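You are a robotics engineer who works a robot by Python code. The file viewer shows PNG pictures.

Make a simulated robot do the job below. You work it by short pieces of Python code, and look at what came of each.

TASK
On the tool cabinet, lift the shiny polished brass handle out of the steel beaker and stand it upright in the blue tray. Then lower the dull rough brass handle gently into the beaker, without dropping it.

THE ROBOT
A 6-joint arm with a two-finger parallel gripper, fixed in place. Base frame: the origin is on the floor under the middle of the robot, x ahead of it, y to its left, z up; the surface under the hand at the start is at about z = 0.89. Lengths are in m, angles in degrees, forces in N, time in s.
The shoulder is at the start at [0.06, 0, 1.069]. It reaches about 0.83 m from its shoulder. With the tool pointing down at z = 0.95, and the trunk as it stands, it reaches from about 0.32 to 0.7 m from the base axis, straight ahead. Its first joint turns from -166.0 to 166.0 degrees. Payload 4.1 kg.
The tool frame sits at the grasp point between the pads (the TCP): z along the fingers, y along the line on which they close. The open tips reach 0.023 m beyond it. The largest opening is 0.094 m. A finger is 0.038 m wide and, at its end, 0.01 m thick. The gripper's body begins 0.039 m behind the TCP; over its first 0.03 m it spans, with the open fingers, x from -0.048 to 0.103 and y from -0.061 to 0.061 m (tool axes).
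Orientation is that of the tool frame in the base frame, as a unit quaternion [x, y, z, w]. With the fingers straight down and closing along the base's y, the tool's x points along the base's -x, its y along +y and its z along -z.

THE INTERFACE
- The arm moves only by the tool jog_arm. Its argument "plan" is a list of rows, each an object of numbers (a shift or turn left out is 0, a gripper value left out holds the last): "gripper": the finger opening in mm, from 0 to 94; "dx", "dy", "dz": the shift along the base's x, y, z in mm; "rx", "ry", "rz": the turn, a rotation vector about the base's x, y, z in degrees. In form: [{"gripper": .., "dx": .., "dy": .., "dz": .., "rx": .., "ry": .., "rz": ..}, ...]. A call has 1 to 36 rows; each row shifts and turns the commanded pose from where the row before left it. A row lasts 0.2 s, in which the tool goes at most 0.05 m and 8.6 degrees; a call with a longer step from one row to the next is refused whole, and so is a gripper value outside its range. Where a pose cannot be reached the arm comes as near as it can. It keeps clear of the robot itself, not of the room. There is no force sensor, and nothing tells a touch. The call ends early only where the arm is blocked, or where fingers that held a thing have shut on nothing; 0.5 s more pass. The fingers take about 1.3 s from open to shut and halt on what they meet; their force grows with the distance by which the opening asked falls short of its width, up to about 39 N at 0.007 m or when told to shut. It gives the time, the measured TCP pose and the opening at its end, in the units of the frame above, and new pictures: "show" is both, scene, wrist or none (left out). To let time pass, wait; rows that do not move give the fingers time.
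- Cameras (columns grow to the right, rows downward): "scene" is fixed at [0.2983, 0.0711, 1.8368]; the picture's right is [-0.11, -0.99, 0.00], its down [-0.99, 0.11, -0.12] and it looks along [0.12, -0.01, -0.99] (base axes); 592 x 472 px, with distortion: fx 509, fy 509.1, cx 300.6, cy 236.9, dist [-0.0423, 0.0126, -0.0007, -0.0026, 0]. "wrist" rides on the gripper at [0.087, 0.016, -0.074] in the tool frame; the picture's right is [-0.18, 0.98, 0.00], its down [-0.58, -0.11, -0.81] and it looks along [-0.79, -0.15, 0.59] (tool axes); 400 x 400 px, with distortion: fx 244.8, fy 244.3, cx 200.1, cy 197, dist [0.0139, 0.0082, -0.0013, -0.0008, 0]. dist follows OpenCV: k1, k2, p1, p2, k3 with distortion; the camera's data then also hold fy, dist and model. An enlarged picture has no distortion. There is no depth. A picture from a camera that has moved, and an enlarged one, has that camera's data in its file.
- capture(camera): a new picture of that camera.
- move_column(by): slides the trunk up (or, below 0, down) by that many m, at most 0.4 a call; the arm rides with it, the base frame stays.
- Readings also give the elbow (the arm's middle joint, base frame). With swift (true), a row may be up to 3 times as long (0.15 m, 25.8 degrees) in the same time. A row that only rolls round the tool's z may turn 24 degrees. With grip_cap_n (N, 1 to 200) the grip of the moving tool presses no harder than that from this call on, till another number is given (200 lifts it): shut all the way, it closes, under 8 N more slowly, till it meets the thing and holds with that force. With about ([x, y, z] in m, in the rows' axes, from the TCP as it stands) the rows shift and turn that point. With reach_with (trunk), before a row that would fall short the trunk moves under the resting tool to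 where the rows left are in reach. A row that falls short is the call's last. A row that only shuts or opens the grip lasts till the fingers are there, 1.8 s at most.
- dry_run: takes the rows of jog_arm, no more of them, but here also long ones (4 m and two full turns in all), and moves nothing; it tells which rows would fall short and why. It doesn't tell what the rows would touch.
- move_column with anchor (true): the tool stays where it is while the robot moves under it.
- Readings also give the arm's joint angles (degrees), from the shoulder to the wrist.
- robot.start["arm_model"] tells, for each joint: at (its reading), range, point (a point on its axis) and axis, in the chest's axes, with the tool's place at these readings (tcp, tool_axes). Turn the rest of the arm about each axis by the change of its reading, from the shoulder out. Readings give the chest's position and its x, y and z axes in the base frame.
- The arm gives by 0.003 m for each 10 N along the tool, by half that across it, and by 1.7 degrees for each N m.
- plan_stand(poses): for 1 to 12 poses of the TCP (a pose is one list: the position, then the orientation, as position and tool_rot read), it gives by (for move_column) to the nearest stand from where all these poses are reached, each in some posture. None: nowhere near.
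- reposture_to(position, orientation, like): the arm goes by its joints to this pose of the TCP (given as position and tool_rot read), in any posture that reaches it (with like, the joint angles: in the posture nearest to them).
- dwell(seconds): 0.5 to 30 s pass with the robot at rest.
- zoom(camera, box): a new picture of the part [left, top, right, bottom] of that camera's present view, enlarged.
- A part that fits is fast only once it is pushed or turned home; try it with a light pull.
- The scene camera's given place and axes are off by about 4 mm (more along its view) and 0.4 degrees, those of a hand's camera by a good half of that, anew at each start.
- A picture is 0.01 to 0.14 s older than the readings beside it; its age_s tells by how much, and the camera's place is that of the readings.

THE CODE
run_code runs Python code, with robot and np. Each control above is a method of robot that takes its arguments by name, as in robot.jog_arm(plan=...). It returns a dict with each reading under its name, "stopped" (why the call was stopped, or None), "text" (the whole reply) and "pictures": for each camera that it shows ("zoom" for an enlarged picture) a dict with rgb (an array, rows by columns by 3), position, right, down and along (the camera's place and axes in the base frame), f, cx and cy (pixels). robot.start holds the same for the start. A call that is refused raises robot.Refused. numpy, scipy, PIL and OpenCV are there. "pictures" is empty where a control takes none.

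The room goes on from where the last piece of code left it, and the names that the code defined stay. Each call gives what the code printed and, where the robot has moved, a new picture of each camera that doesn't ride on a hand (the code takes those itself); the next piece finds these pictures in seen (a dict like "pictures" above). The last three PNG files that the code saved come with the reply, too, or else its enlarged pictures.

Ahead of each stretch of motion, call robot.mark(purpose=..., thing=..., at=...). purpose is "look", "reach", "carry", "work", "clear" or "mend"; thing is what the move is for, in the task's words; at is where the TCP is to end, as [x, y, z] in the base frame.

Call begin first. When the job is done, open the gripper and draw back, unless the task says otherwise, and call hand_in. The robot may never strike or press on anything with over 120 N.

Request:
begin()

```text
The code runs in /workdir/runs/start0.
clock: 0.0
position: [0.4203, -0.0972, 1.2141]
tool_rot: [0.0, 1.0, -0.001, 0.001]
gripper_width: 0.0938
joint angles: [15.2, -0.2, 0.0, 94.8, 0.0, 85.4, -15.2]
elbow: [0.0938, -0.0074, 1.3817]
trunk travel left (down, up): [-0.499, 0.091]
chest position: [-0.0006, 0.0004, 1.0688]
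chest axes: [[1.0, 0.0, 0.0], [0.0, 1.0, 0.0], [0.0, 0.0, 1.0]]
at 0 s; pictures: scene
```

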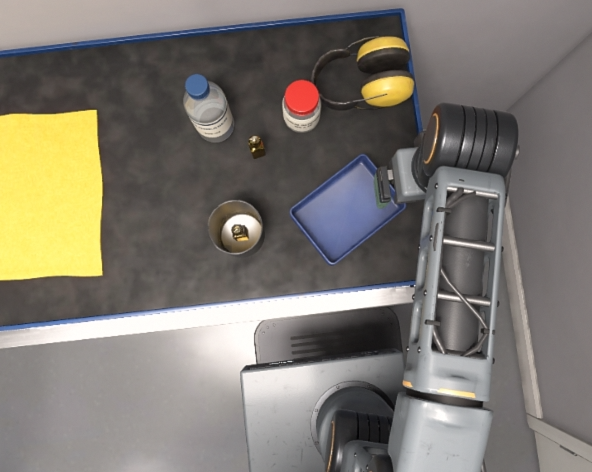

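```python
print(robot.start.keys())
print(robot.start['arm_model'])
print(robot.start['text'])
from PIL import Image
def save(p,name): Image.fromarray(p['rgb']).save(name)
z1=robot.zoom(camera='scene',box=[190,180,290,280])['pictures']['zoom']; save(z1,'z1.png')
z2=robot.zoom(camera='scene',box=[210,100,310,200])['pictures']['zoom']; save(z2,'z2.png')
w=robot.capture(camera='wrist')['pictures']['wrist']; save(w,'w.png')
for p in (z1,z2,w): print({k:(v if k!='rgb' else v.shape) for k,v in p.items()})
```

```text
dict_keys(['stopped', 'text', 'clock', 'position', 'tool_rot', 'gripper_width', 'joint angles', 'elbow', 'trunk travel left (down, up)', 'chest position', 'chest axes', 'pictures', 'arm_model'])
{'at': [15.22, -0.19, 0.0, 94.79, -0.01, 85.4, -15.19], 'range': [[-164.0, 164.0], [-84.0, 118.0], [0.0, 0.0], [2.0, 147.0], [-164.0, 164.0], [-115.0, 115.0], [-172.0, 172.0]], 'point': [[0.06, 0.0, -0.1608], [0.06, 0.0, 0.0001], [0.0597, 0.0, 0.0937], [0.094, -0.0093, 0.3124], [0.2004, -0.0383, 0.3398], [0.4208, -0.0982, 0.3215], [0.4208, -0.0982, 0.2515]], 'axis': [[0.0, 0.0, -1.0], [0.2625, 0.9649, 0.0], [0.0, 0.0, 0.0], [0.2625, 0.9649, 0.0], [0.9618, -0.2616, -0.0802], [0.2625, 0.9649, -0.0001], [-0.0001, -0.0001, -1.0]], 'slides': [False, False, False, False, False, False, False], 'tcp': [0.4207, -0.0982, 0.1445], 'tool_axes': [[-1.0, 0.0004, 0.0001], [0.0004, 1.0, -0.0001], [-0.0001, -0.0001, -1.0]]}
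clock: 0.0
position: [0.4203, -0.0972, 1.2141]
tool_rot: [0.0, 1.0, -0.001, 0.001]
gripper_width: 0.0938
joint angles: [15.2, -0.2, 0.0, 94.8, 0.0, 85.4, -15.2]
elbow: [0.0938, -0.0074, 1.3817]
trunk travel left (down, up): [-0.499, 0.091]
chest position: [-0.0006, 0.0004, 1.0688]
chest axes: [[1.0, 0.0, 0.0], [0.0, 1.0, 0.0], [0.0, 0.0, 1.0]]
{'position': array([0.2983, 0.0711, 1.8368]), 'right': array([-0.1121, -0.9937,  0.    ]), 'down': array([-0.9863,  0.1113, -0.1219]), 'along': array([ 0.1211, -0.0137, -0.9925]), 'f': 2421.1, 'cx': 584.3, 'cy': 270.7, 'age_s': 0.035, 'rgb': (476, 592, 3)}
{'position': array([0.2983, 0.0711, 1.8368]), 'right': array([-0.1121, -0.9937,  0.    ]), 'down': array([-0.9863,  0.1113, -0.1219]), 'along': array([ 0.1211, -0.0137, -0.9925]), 'f': 2415.1, 'cx': 488.5, 'cy': 650.9, 'age_s': 0.035, 'rgb': (476, 592, 3)}
{'position': array([ 0.334 , -0.081 ,  1.2882]), 'right': array([1.835e-01, 9.830e-01, 3.000e-04]), 'down': array([ 0.5816, -0.1088,  0.8062]), 'along': array([ 0.7925, -0.1478, -0.5917]), 'f': 244.8, 'cx': 200.1, 'cy': 197.0, 'fy': 244.3, 'dist': array([ 0.0139,  0.0082, -0.0013, -0.0008,  0.    ]), 'model': 'radial', 'age_s': 0.022, 'rgb': (400, 400, 3)}
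at 0 s; pictures: z1.png, z2.png, w.png
```

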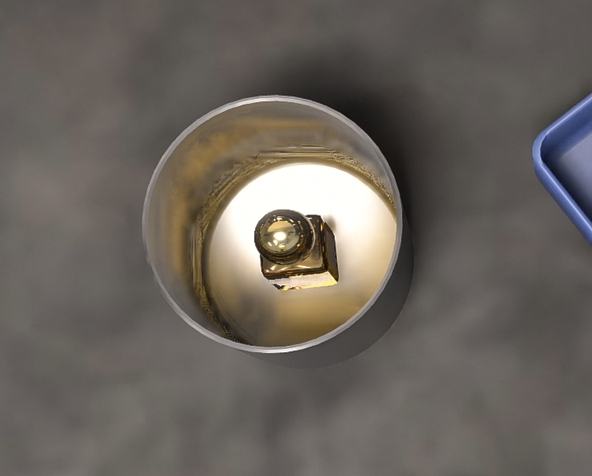

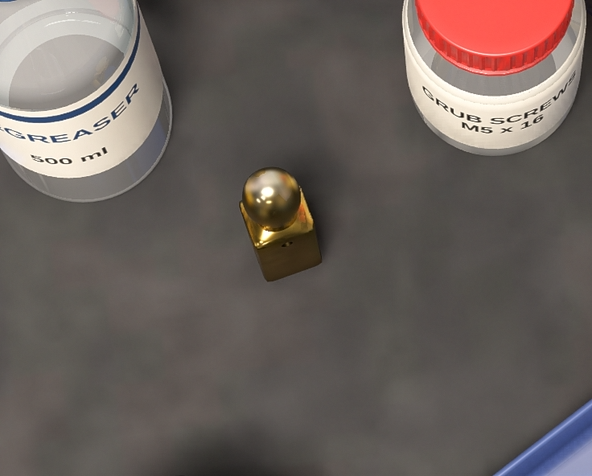

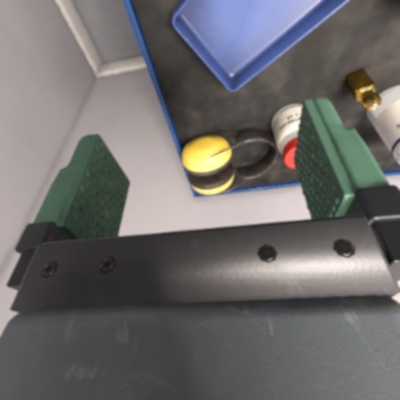

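```python
z3=robot.zoom(camera='scene',box=[215,210,265,250])['pictures']['zoom']; save(z3,'z3.png')
z4=robot.zoom(camera='scene',box=[232,126,282,166])['pictures']['zoom']; save(z4,'z4.png')
z5=robot.zoom(camera='wrist',box=[330,55,400,125])['pictures']['zoom']; save(z5,'z5.png')
for p in (z3,z4,z5): print({k:(v if k!='rgb' else v.shape) for k,v in p.items()})
print({k:(v if k!='rgb' else v.shape) for k,v in robot.start['pictures']['scene'].items()})
```

```text
{'position': array([0.2983, 0.0711, 1.8368]), 'right': array([-0.1121, -0.9937,  0.    ]), 'down': array([-0.9863,  0.1113, -0.1219]), 'along': array([ 0.1211, -0.0137, -0.9925]), 'f': 6030.0, 'cx': 1013.8, 'cy': 319.6, 'age_s': 0.035, 'rgb': (476, 592, 3)}
{'position': array([0.2983, 0.0711, 1.8368]), 'right': array([-0.1121, -0.9937,  0.    ]), 'down': array([-0.9863,  0.1113, -0.1219]), 'along': array([ 0.1211, -0.0137, -0.9925]), 'f': 6020.1, 'cx': 811.8, 'cy': 1314.0, 'age_s': 0.035, 'rgb': (476, 592, 3)}
{'position': array([ 0.334 , -0.081 ,  1.2882]), 'right': array([1.835e-01, 9.830e-01, 3.000e-04]), 'down': array([ 0.5816, -0.1088,  0.8062]), 'along': array([ 0.7925, -0.1478, -0.5917]), 'f': 1409.0, 'cx': -737.4, 'cy': 807.9, 'age_s': 0.022, 'rgb': (400, 400, 3)}
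{'position': array([0.2983, 0.0711, 1.8368]), 'right': array([-0.1121, -0.9937,  0.    ]), 'down': array([-0.9863,  0.1113, -0.1219]), 'along': array([ 0.1211, -0.0137, -0.9925]), 'f': 509.0, 'cx': 300.6, 'cy': 236.9, 'fy': 509.1, 'dist': array([-0.0423,  0.0126, -0.0007, -0.0026,  0.    ]), 'model': 'radial', 'age_s': 0.035, 'rgb': (472, 592, 3)}
at 0 s; pictures: z3.png, z4.png, z5.png
```

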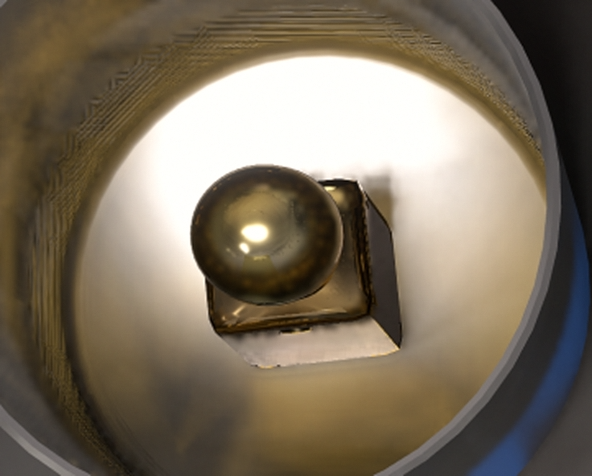

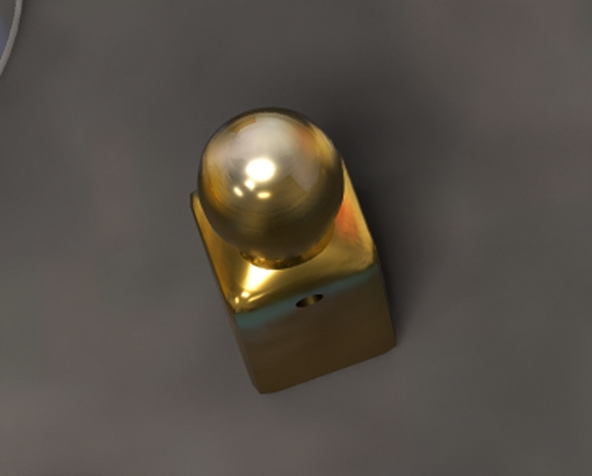

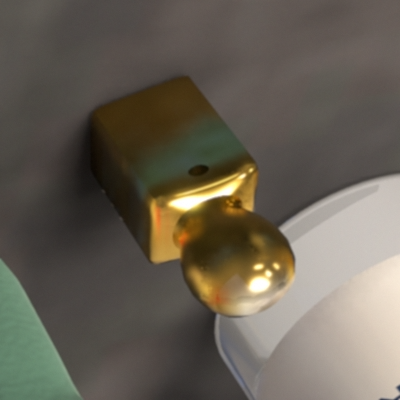

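```python
import cv2
def ray(p,u,v):
    if 'dist' in p:
        K=np.array([[p['f'],0,p['cx']],[0,p.get('fy',p['f']),p['cy']],[0,0,1]])
        x,y=cv2.undistortPoints(np.array([[[u,v]]],float),K,np.array(p['dist']))[0,0]
    else:
        x,y=(u-p['cx'])/p['f'],(v-p['cy'])/p['f']
    d=p['along']+x*p['right']+y*p['down']
    return np.array(p['position']),d/np.linalg.norm(d)
def atz(p,u,v,z):
    o,d=ray(p,u,v); return o+d*(z-o[2])/d[2]
def tri(*rs):
    A=np.zeros((3,3));b=np.zeros(3)
    for o,d in rs:
        M=np.eye(3)-np.outer(d,d);A+=M;b+=M@o
    x=np.linalg.solve(A,b)
    return x,[round(float(np.linalg.norm(np.cross(x-o,d))),4) for o,d in rs]
def proj(p,X):
    X=np.atleast_2d(X)-p['position']
    c=np.stack([X@p['right'],X@p['down'],X@p['along']],1)
    K=np.array([[p['f'],0,p['cx']],[0,p.get('fy',p['f']),p['cy']],[0,0,1]])
    return cv2.projectPoints(c,np.zeros(3),np.zeros(3),K,np.array(p.get('dist',np.zeros(5)),float))[0][:,0]
np.set_printoptions(precision=4,suppress=True)
print('ball',tri(ray(z4,271,182),ray(z5,238,262)))
print('c1',tri(ray(z4,262,393),ray(z5,187,75)))
print('c2',tri(ray(z4,396,346),ray(z5,92,110)))
print('hole',tri(ray(z4,309,301),ray(z5,198,170)))
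print('t1',tri(ray(z4,235,312),ray(z5,257,166)))
print('t2',tri(ray(z4,378,262),ray(z5,152,203)))
s=robot.start['pictures']['scene']
print('tray corner',tri(ray(s,364,154),ray(w,232,91)))
print('tray corner',tri(ray(s,405,205),ray(w,172,20)))
print('table corner',tri(ray(s,403,10),ray(w,195,196)))
z6=robot.zoom(camera='scene',box=[280,145,420,275])['pictures']['zoom']; save(z6,'z6.png')
z7=robot.zoom(camera='wrist',box=[160,0,360,200])['pictures']['zoom']; save(z7,'z7.png')
```

```text
ball (array([0.5801, 0.1209, 0.9697]), [0.0016, 0.0016])
c1 (array([0.5677, 0.1293, 0.9032]), [0.0013, 0.0013])
c2 (array([0.5735, 0.1073, 0.9024]), [0.0011, 0.0011])
hole (array([0.5698, 0.1182, 0.9434]), [0.0012, 0.0012])
t1 (array([0.5676, 0.1292, 0.9489]), [0.0012, 0.0012])
t2 (array([0.5734, 0.1068, 0.9485]), [0.0008, 0.0008])
tray corner (array([ 0.5452, -0.072 ,  0.9382]), [0.0012, 0.0012])
tray corner (array([ 0.4478, -0.1392,  0.9151]), [0.0005, 0.0005])
table corner (array([ 0.8332, -0.1896,  0.9111]), [0.0022, 0.0022])
at 0 s; pictures: z6.png, z7.png
```

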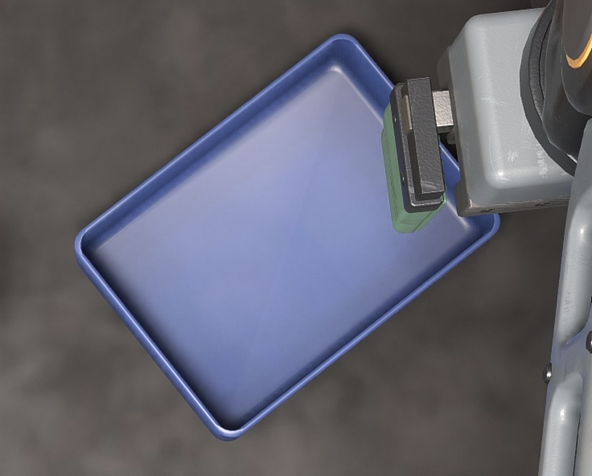

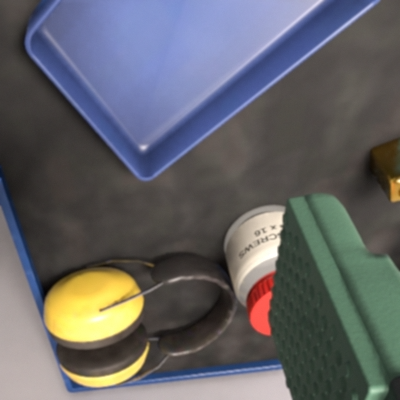

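```python
z8=robot.zoom(camera='scene',box=[197,194,277,262])['pictures']['zoom']
print({k:(v if k!='rgb' else v.shape) for k,v in z8.items()})
im=Image.fromarray(z8['rgb']).resize((1184,952),Image.LANCZOS)
a=np.array(im).astype(float)/255
Image.fromarray((a**0.65*255).astype(np.uint8)).save('z8.png')
z9=robot.zoom(camera='scene',box=[365,135,445,215])['pictures']['zoom']; save(z9,'z9.png')
Image.fromarray(w['rgb']).resize((1000,1000),Image.LANCZOS).save('w.png')
```

```text
{'position': array([0.2983, 0.0711, 1.8368]), 'right': array([-0.1121, -0.9937,  0.    ]), 'down': array([-0.9863,  0.1113, -0.1219]), 'along': array([ 0.1211, -0.0137, -0.9925]), 'f': 3560.8, 'cx': 740.7, 'cy': 300.1, 'age_s': 0.035, 'rgb': (476, 592, 3)}
at 0 s; pictures: z8.png, z9.png, w.png
```

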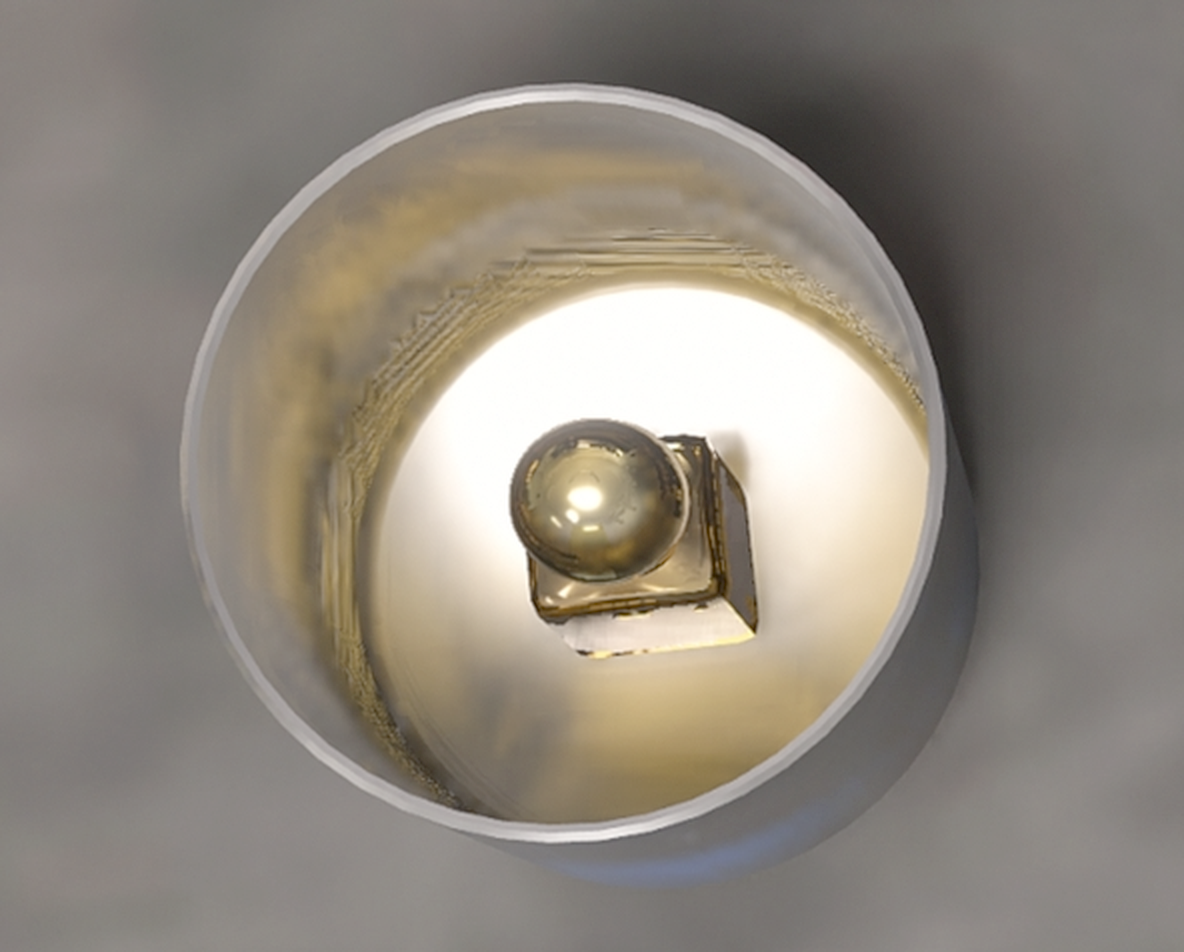

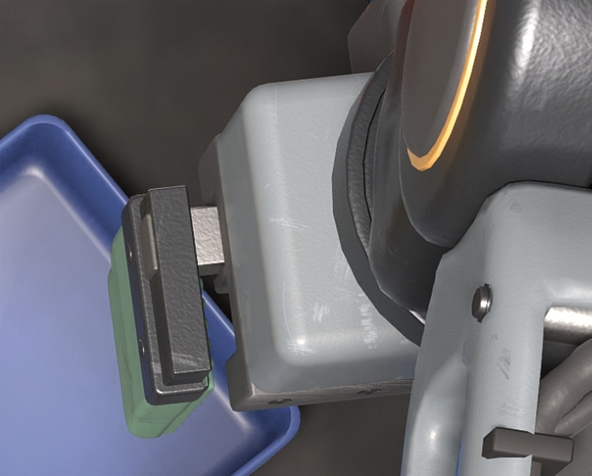

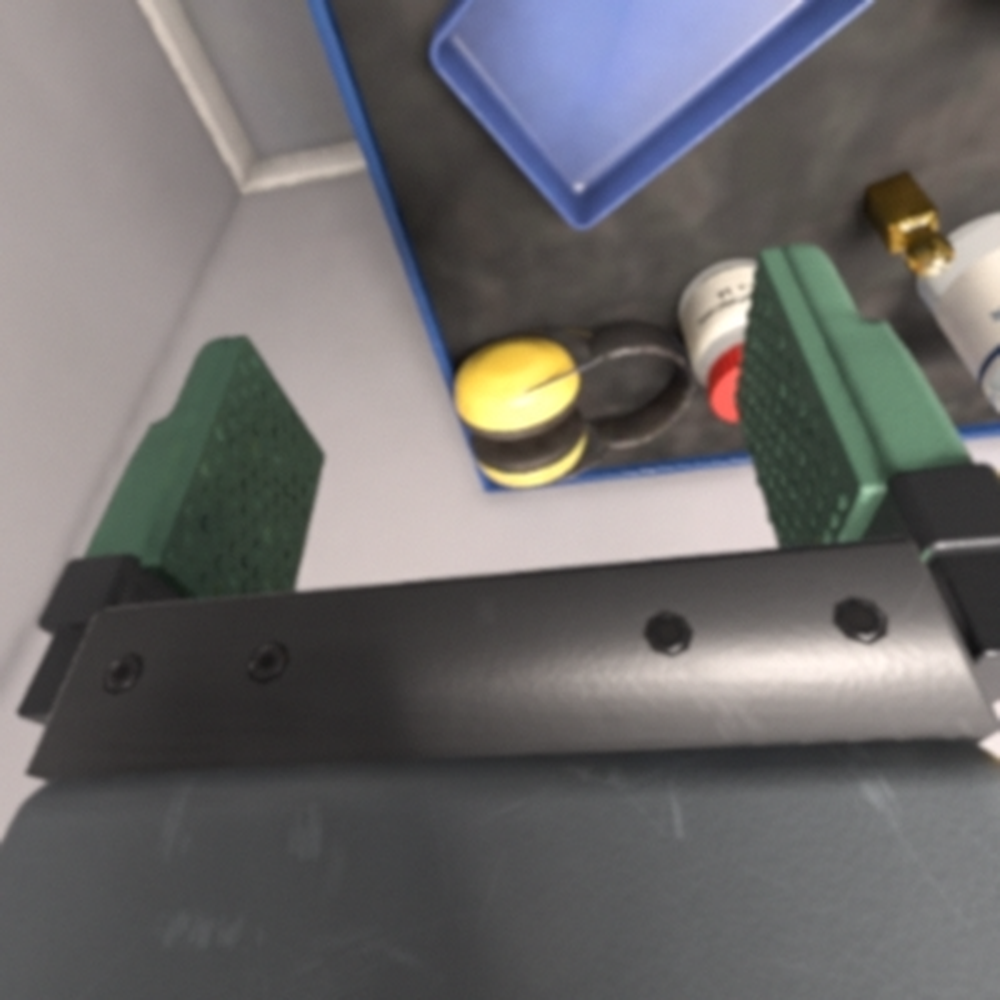

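```python
from scipy.optimize import least_squares
from scipy.spatial.transform import Rotation as R
rim=np.array([(563,82),(181,480),(946,450),(560,841),(300,187),(830,190),(838,727),(290,733)])/2
foot=np.array([(979,570),(670,886),(900,779),(960,682),(560,870),(790,858)])/2
floor=np.array([(660,275),(368,560),(455,355),(850,335),(400,720),(915,420)])/2
def circ(p,pts,z):
    P=np.array([atz(p,u,v,z)[:2] for u,v in pts])
    r=least_squares(lambda c:np.linalg.norm(P-c[:2],axis=1)-c[2],[*P.mean(0),0.04])
    return r.x,np.abs(r.fun).max()
for zt in (0.89,0.90):
    print('foot',zt,circ(z8,foot,zt)); print('floor',circ(z8,floor,zt+.003))
for z in (0.96,0.97,0.98,0.99,1.0): print(z,circ(z8,rim,z))
for z in (0.96,0.97): print('ball',atz(z3,267,234,z))
for uv in [(252,367),(402,349),(392,232)]: print('base',atz(z3,*uv,0.893))
for uv in [(214,335),(372,316),(362,180)]: print('top',atz(z3,*uv,0.938))
# finger geometry in tool frame
wt=dict(w); wt.update(position=np.array([.087,.016,-.074]))
Rt=R.from_quat(robot.start['tool_rot']).as_matrix()
for k in ('right','down','along'): wt[k]=Rt.T@w[k]
print(Rt.T@(w['position']-robot.start['position']))
for uv in [(762,250),(820,247),(858,318),(888,322),(970,462),(885,485),(1000,490),(935,550),(245,337),(205,343),(172,418),(148,427),(85,555),(70,562),(40,620),(20,712)]:
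    o,d=ray(wt,uv[0]/2.5,uv[1]/2.5); print(uv,o+d*(0.019-o[0])/d[0])
```

```text
foot 0.89 (array([0.4298, 0.1663, 0.0421]), np.float64(0.00014242977405147517))
floor (array([0.4302, 0.1666, 0.0396]), np.float64(0.0006141106872113861))
foot 0.9 (array([0.4284, 0.1653, 0.0417]), np.float64(0.0001409254461109677))
floor (array([0.4288, 0.1656, 0.0392]), np.float64(0.0006076038987204851))
0.96 (array([0.4355, 0.1705, 0.0477]), np.float64(0.00037423325192260243))
0.97 (array([0.434 , 0.1694, 0.0471]), np.float64(0.0003699650807619595))
0.98 (array([0.4324, 0.1683, 0.0466]), np.float64(0.00036569690956301387))
0.99 (array([0.4308, 0.1671, 0.0461]), np.float64(0.0003614287383027978))
1.0 (array([0.4293, 0.166 , 0.0455]), np.float64(0.0003571605671722211))
ball [0.4301 0.1665 0.96  ]
ball [0.4286 0.1654 0.97  ]
base [0.4194 0.1782 0.893 ]
base [0.4196 0.1544 0.893 ]
base [0.4383 0.1541 0.893 ]
top [0.4191 0.1783 0.938 ]
top [0.4193 0.1544 0.938 ]
top [0.44   0.1539 0.938 ]
[ 0.0862  0.0161 -0.0743]
(762, 250) [0.019  0.0495 0.0228]
(820, 247) [0.019  0.0583 0.0209]
(858, 318) [0.019  0.0583 0.0021]
(888, 322) [0.019  0.0618 0.0003]
(970, 462) [ 0.019   0.0617 -0.0264]
(885, 485) [ 0.019   0.0515 -0.0285]
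(1000, 490) [ 0.019   0.063  -0.0309]
(935, 550) [ 0.019   0.0534 -0.038 ]
(245, 337) [ 0.019  -0.0471  0.0216]
(205, 343) [ 0.019  -0.0555  0.0216]
(172, 418) [ 0.019  -0.0557  0.0015]
(148, 427) [ 0.019  -0.0598  0.    ]
(85, 555) [ 0.019  -0.0605 -0.0261]
(70, 562) [ 0.019  -0.0626 -0.0271]
(40, 620) [ 0.019  -0.0629 -0.0365]
(20, 712) [ 0.019  -0.0591 -0.0495]
at 0 s; pictures: none, as the robot has not moved
```

```python
za=robot.zoom(camera='scene',box=[170,60,330,180])['pictures']['zoom']
Image.fromarray(za['rgb']).resize((1184,952),Image.LANCZOS).save('za.png')
print('tray', [atz(z6,*uv,0.915) for uv in [(343,33),(75,245),(228,441),(501,225)]])
print(robot.dry_run(plan=[dict(dx=10,dy=263,dz=-140,gripper=34),dict(dz=-105),dict(dz=130),dict(dx=20,dy=-200),dict(dz=-130),dict(dz=100),dict(dx=132,dy=156),dict(dz=-100)])['text'])
```

```text
tray [array([ 0.5528, -0.0751,  0.915 ]), array([0.4591, 0.0729, 0.915 ]), array([0.3525, 0.0082, 0.915 ]), array([ 0.4452, -0.1416,  0.915 ])]
every row is in reach
at 0 s; pictures: scene, za.png
```

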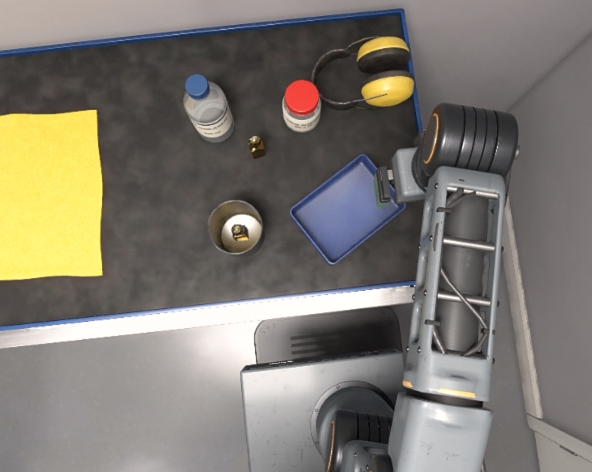

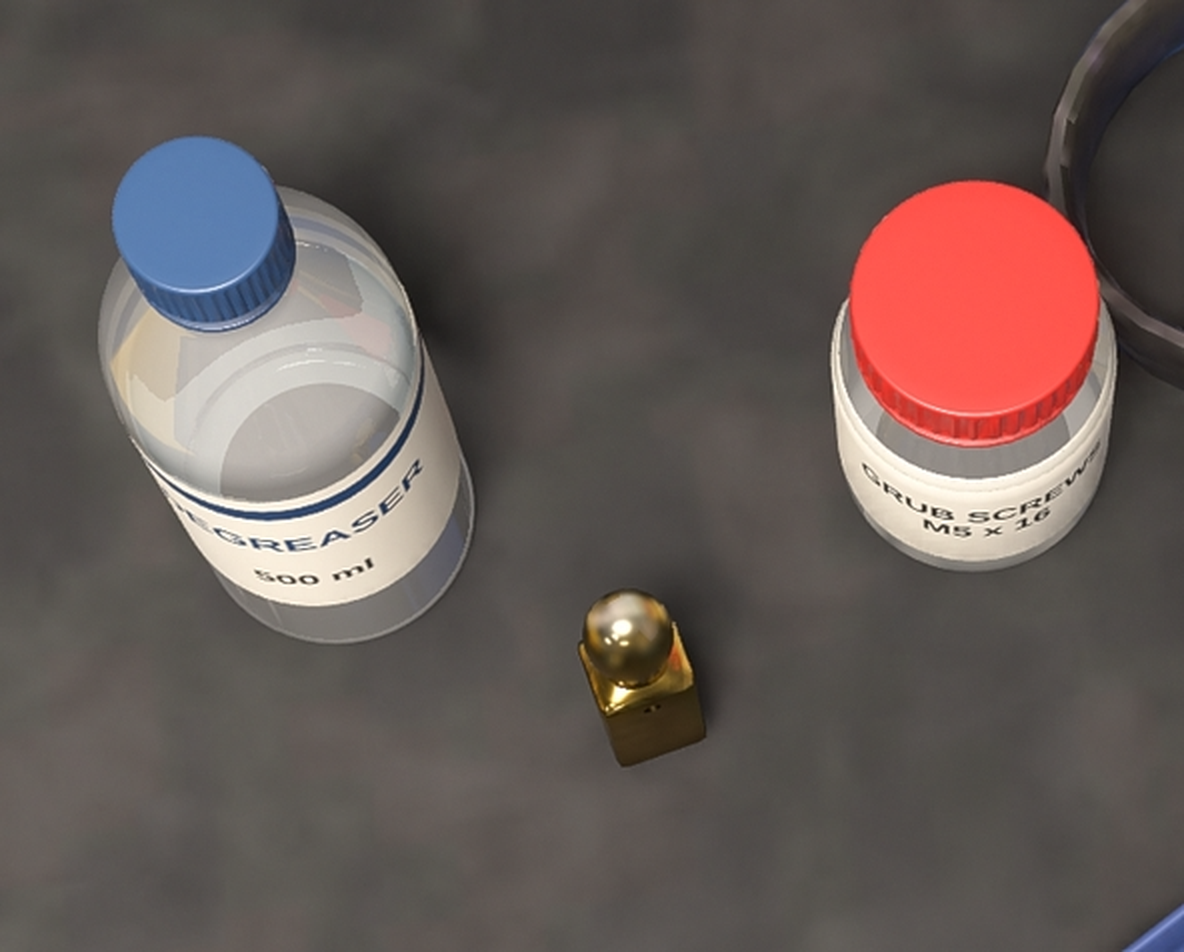

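```python
print('bottle',circ(za,np.array([(476,510),(335,643),(228,596),(430,606),(463,562)])/2,0.893))
for z in (1.04,1.06,1.08): print(atz(za,196/2,214/2,z))
print('jar',circ(za,np.array([(975,572),(848,480),(1100,480),(885,537),(1062,537)])/2,0.893))
for z in (0.97,0.99,1.0): print(atz(za,975/2,298/2,z))
cmd=np.array(robot.start['position'],float); cyaw=0.0
def go(pts,n,grip=None,yaw=None,show='none',**kw):
    """smooth path (Bezier through control points) from the commanded pose, eased"""
    global cmd,cyaw
    from math import comb
    P=np.array([cmd]+[np.array(p,float) for p in pts]); m=len(P)-1
    tt=np.linspace(0,1,400)
    C=sum(comb(m,i)*((1-tt)**(m-i)*tt**i)[:,None]*P[i] for i in range(m+1))
    return follow(C,n,grip,yaw,show,**kw)
def follow(C,n,grip=None,yaw=None,show='none',**kw):
    global cmd,cyaw
    L=np.r_[0,np.cumsum(np.linalg.norm(np.diff(C,axis=0),axis=1))]
    u=np.linspace(0,1,n+1); e=u*u*(3-2*u)
    Q=np.stack([np.interp(e*L[-1],L,C[:,k]) for k in range(3)],1)
    dy=0 if yaw is None else yaw-cyaw
    rows=[]
    for i in range(n):
        d=(Q[i+1]-Q[i])*1000
        r=dict(dx=float(d[0]),dy=float(d[1]),dz=float(d[2]),rz=float(dy*(e[i+1]-e[i])))
        if grip is not None: r['gripper']=grip
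        rows.append(r)
    res=robot.jog_arm(plan=rows,show=show,**kw)
    cmd=Q[-1].copy(); cyaw+=dy
    print(res['text'],'\nstopped',res['stopped'],'cmd',cmd)
    return res
def big(p,name,k=2.5):
    h,w_=p['rgb'].shape[:2]
    Image.fromarray(p['rgb']).resize((int(w_*k),int(h*k)),Image.LANCZOS).save(name)
robot.mark(purpose='reach',thing='shiny polished brass handle',at=[0.430,0.166,0.970])
r1=go([[0.430,0.166,1.17],[0.430,0.166,1.075]],13,grip=34,show='wrist')
w1=r1['pictures']['wrist']; big(w1,'w1.png')
```

```text
bottle (array([0.6493, 0.1966, 0.0365]), np.float64(1.917135825128119e-05))
[0.6654 0.2018 1.04  ]
[0.6562 0.1985 1.06  ]
[0.647  0.1952 1.08  ]
jar (array([0.6475, 0.0293, 0.0342]), np.float64(0.00024625732678421747))
[0.6555 0.0283 0.97  ]
[0.6472 0.0293 0.99  ]
[0.6431 0.0298 1.    ]
clock: 3.0
position: [0.4313, 0.1663, 1.0727]
tool_rot: [0.001, 1.0, -0.002, 0.0]
gripper_width: 0.0342
joint angles: [-24.1, 9.8, 0.0, 107.0, 0.0, 63.2, 24.2]
elbow: [0.1422, 0.0358, 1.3712]
joints allow a turn about the tool's z of: [140.0, -190.0]
trunk travel left (down, up): [-0.499, 0.091]
chest position: [-0.0006, 0.0005, 1.0688]
chest axes: [[1.0, 0.0, 0.0], [0.0, 1.0, -0.0001], [0.0, 0.0001, 1.0]] 
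stopped None cmd [0.43  0.166 1.075]
at 3 s; pictures: scene, w1.png
```

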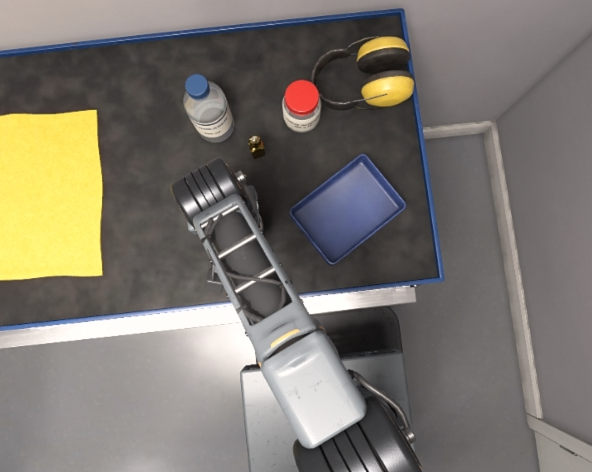

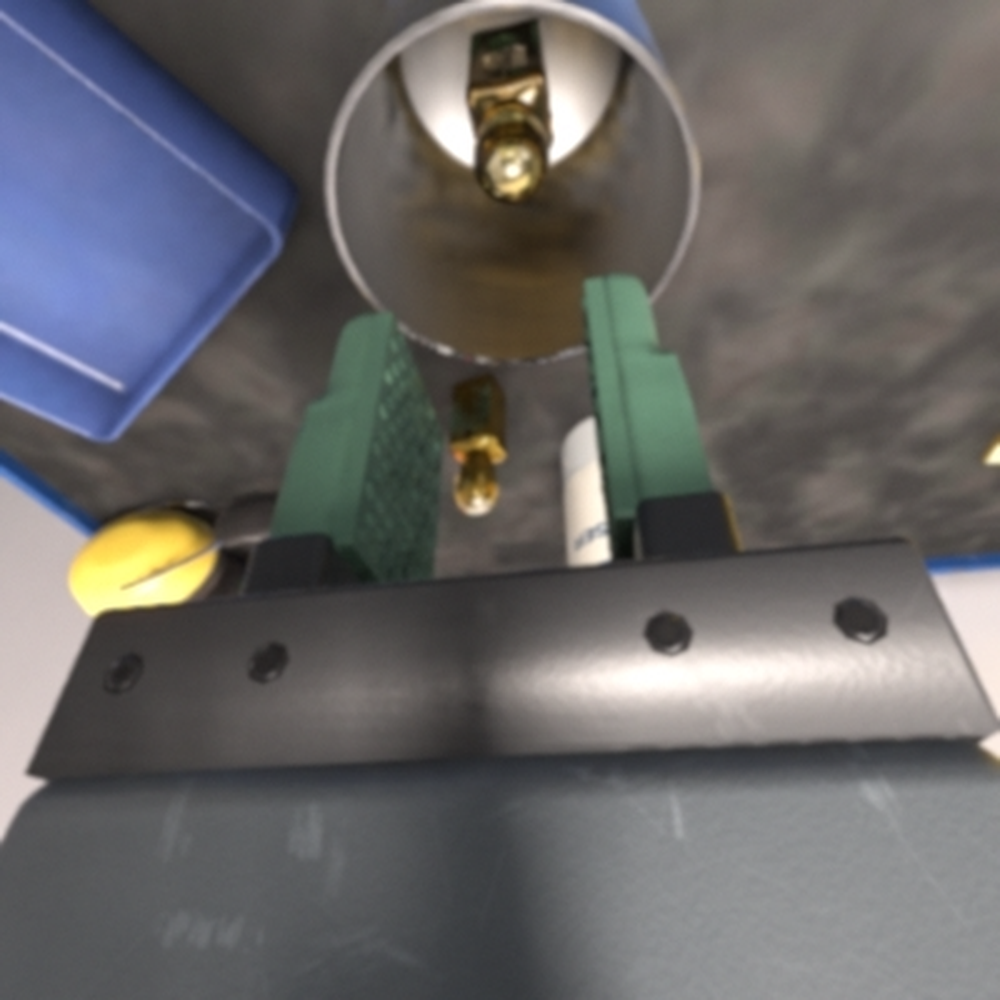

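```python
a1=robot.zoom(camera='wrist',box=[120,0,290,170])['pictures']['zoom']; big(a1,'a1.png')
a2=robot.zoom(camera='wrist',box=[160,0,250,90])['pictures']['zoom']; big(a2,'a2.png')
a3=robot.zoom(camera='wrist',box=[155,142,225,212])['pictures']['zoom']; big(a3,'a3.png')
print(a1['position'],w1['position'])
```

```text
[0.3435 0.1827 1.1481] [0.3435 0.1827 1.1481]
at 3 s; pictures: a1.png, a2.png, a3.png
```

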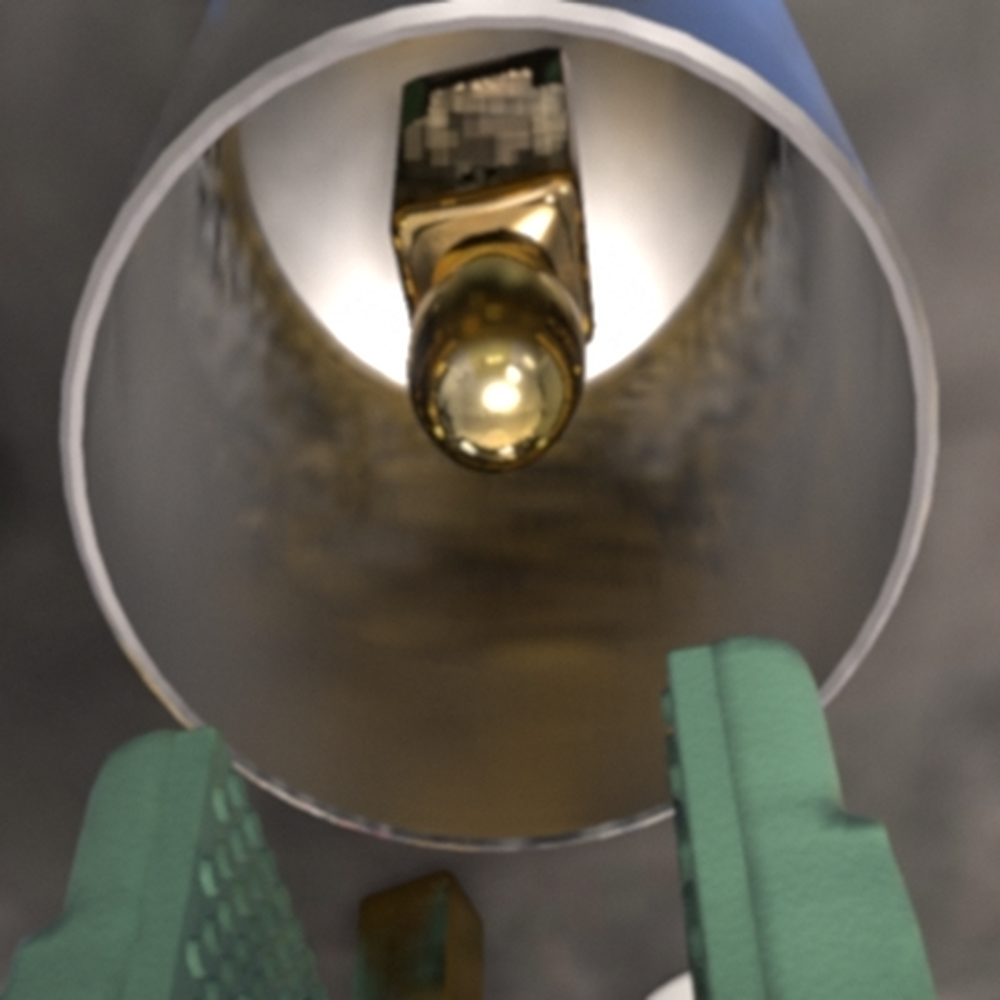

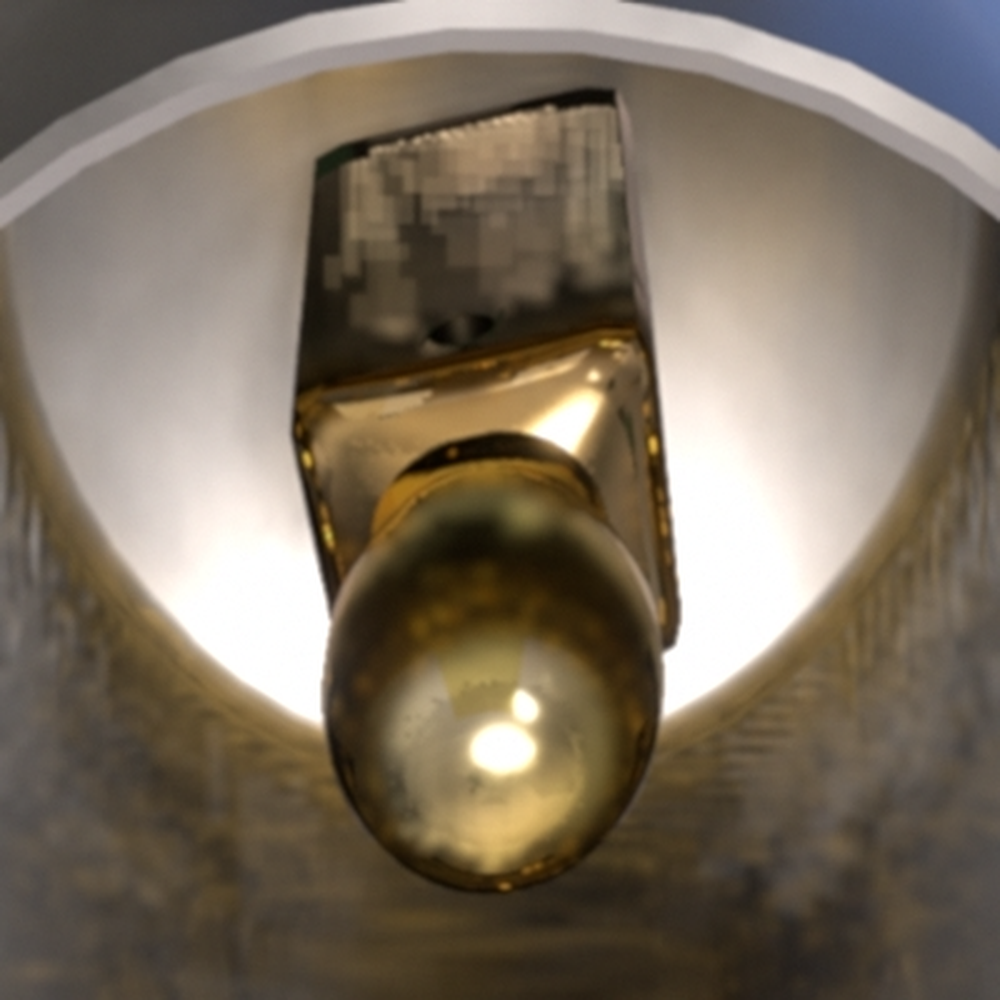

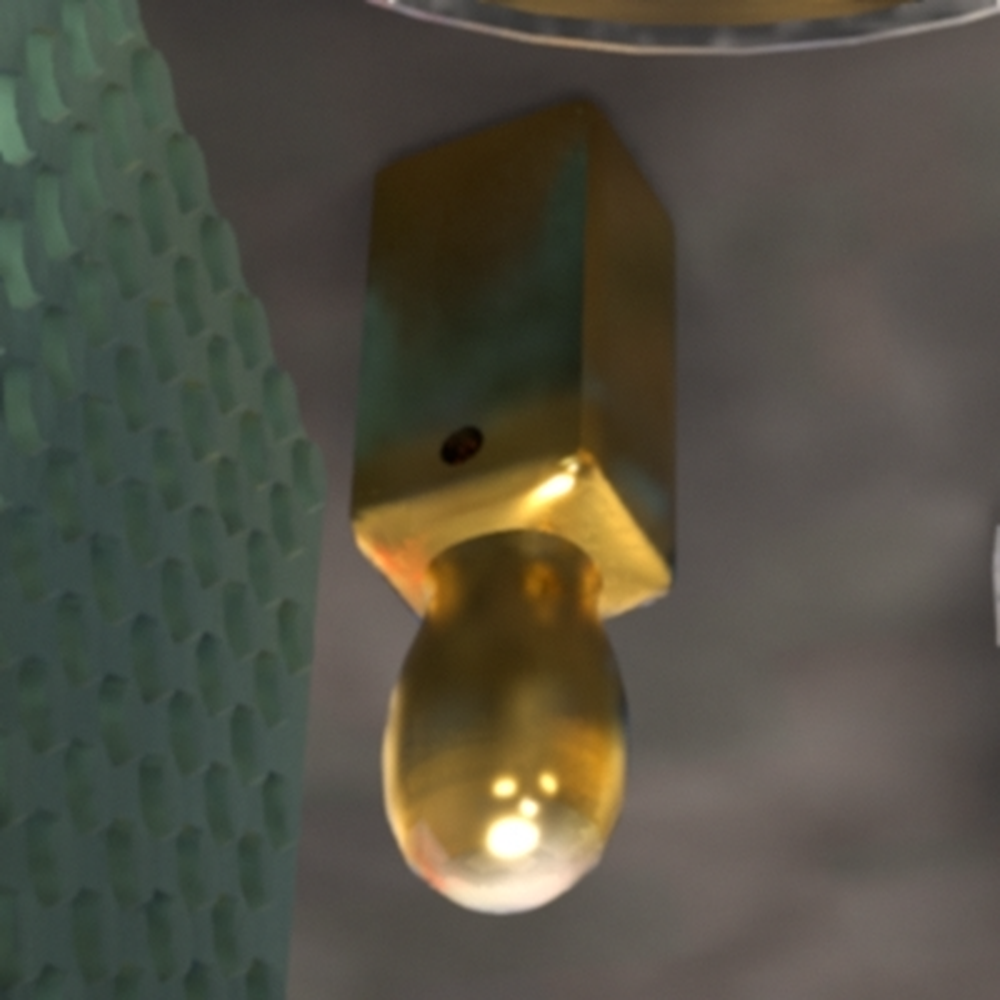

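```python
k=2.5
def rb(p,u,v): return ray(p,(u+.5)/k-.5,(v+.5)/k-.5)
for nm,s_,w0_,w1_ in [('ball',(271,182),(238,262),(504,765)),('c1',(262,393),(187,75),(585,97)),('c2',(396,346),(92,110),(375,170)),('hole',(309,301),(198,170),(461,445)),('t1',(235,312),(257,166),(585,457)),('t2',(378,262),(152,203),(353,522))]:
    print(nm,'all',tri(ray(z4,*s_),ray(z5,*w0_),rb(a3,*w1_)),'wrist',tri(ray(z5,*w0_),rb(a3,*w1_)))
print('pol ball',tri(ray(z3,267,234),rb(a2,494,690)))
print('pol base',tri(ray(z3,252,367),rb(a2,617,87)),tri(ray(z3,402,349),rb(a2,316,158)))
print('pol top',tri(ray(z3,214,335),rb(a2,645,327)),tri(ray(z3,372,316),rb(a2,295,397)))
print('hole',tri(ray(z3,295,329),rb(a2,461,329)))
rim1=np.array([(500,-2),(60,430),(939,400),(500,852),(200,118),(800,104),(130,665),(860,668),(300,808),(640,826)])/2.5
for z in (0.98,0.99,0.995,1.0,1.005,1.01): print(z,circ(a1,rim1,z),circ(z8,rim,z)[0])
print('tray floor corner',tri(ray(z7,144,148),rb(w1,123,389),ray(z6,334,69)),tri(ray(z7,144,148),rb(w1,123,389)))
print('tray rim corner',tri(ray(z7,147,180),rb(w1,105,441)))
```

```text
ball all (array([0.5825, 0.1231, 0.9654]), [0.0029, 0.0013, 0.0019]) wrist (array([0.5826, 0.1248, 0.9651]), [0.0004, 0.0004])
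c1 all (array([0.5706, 0.1322, 0.896 ]), [0.0031, 0.0014, 0.0019]) wrist (array([0.5709, 0.134 , 0.8954]), [0.0003, 0.0003])
c2 all (array([0.5766, 0.1098, 0.8952]), [0.0029, 0.0013, 0.0018]) wrist (array([0.5771, 0.1115, 0.8945]), [0.0002, 0.0002])
hole all (array([0.5726, 0.1208, 0.937 ]), [0.0029, 0.0014, 0.0018]) wrist (array([0.5731, 0.1226, 0.9364]), [0.0003, 0.0003])
t1 all (array([0.5707, 0.1323, 0.9421]), [0.0033, 0.0014, 0.0021]) wrist (array([0.5715, 0.1344, 0.9411]), [0.0003, 0.0003])
t2 all (array([0.5769, 0.1097, 0.941 ]), [0.0031, 0.0015, 0.002]) wrist (array([0.578 , 0.1115, 0.94  ]), [0.0006, 0.0006])
pol ball (array([0.4313, 0.168 , 0.957 ]), [0.0014, 0.0014])
pol base (array([0.4218, 0.1806, 0.8811]), [0.0013, 0.0013]) (array([0.4219, 0.1561, 0.8815]), [0.001, 0.001])
pol top (array([0.4208, 0.1805, 0.9316]), [0.0017, 0.0017]) (array([0.4212, 0.156 , 0.9299]), [0.0011, 0.0011])
hole (array([0.4209, 0.1682, 0.9254]), [0.001, 0.001])
0.98 (array([0.4406, 0.1678, 0.053 ]), np.float64(0.00026755324868098923)) [0.4324 0.1683 0.0466]
0.99 (array([0.4348, 0.1686, 0.0498]), np.float64(0.0002516369339173874)) [0.4308 0.1671 0.0461]
0.995 (array([0.4319, 0.1691, 0.0482]), np.float64(0.00024367877656140957)) [0.4301 0.1666 0.0458]
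1.0 (array([0.429 , 0.1695, 0.0467]), np.float64(0.0002357206191356126)) [0.4293 0.166  0.0455]
1.005 (array([0.4262, 0.17  , 0.0451]), np.float64(0.00022776246175635478)) [0.4285 0.1654 0.0452]
1.01 (array([0.4233, 0.1704, 0.0435]), np.float64(0.000219804304379137)) [0.4277 0.1649 0.045 ]
tray floor corner (array([ 0.5403, -0.0687,  0.8998]), [0.0008, 0.0018, 0.0025]) (array([ 0.5415, -0.0679,  0.8993]), [0.0005, 0.0005])
tray rim corner (array([ 0.5479, -0.069 ,  0.933 ]), [0.0005, 0.0005])
at 3 s; pictures: none, as the robot has not moved
```

```python
r2=go([[0.4285,0.168,1.040]],4,show='wrist')
w2=r2['pictures']['wrist']; big(w2,'w2.png')
b1=robot.zoom(camera='wrist',box=[95,10,305,220])['pictures']['zoom']; big(b1,'b1.png')
b2=robot.zoom(camera='wrist',box=[155,20,255,120])['pictures']['zoom']; big(b2,'b2.png')
print(w2['position'])
```

```text
clock: 4.3
position: [0.4282, 0.1664, 1.038]
tool_rot: [0.001, 1.0, -0.002, 0.001]
gripper_width: 0.0342
joint angles: [-24.4, 12.1, 0.0, 110.4, 0.0, 57.6, 24.5]
elbow: [0.1526, 0.0455, 1.369]
joints allow a turn about the tool's z of: [140.0, -190.0]
trunk travel left (down, up): [-0.499, 0.091]
chest position: [-0.0007, 0.0004, 1.0688]
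chest axes: [[1.0, 0.0, 0.0001], [0.0, 1.0, 0.0], [-0.0001, 0.0, 1.0]] 
stopped None cmd [0.4285 0.168  1.04  ]
[0.3411 0.1831 1.1139]
at 4 s; pictures: scene, w2.png, b1.png, b2.png
```

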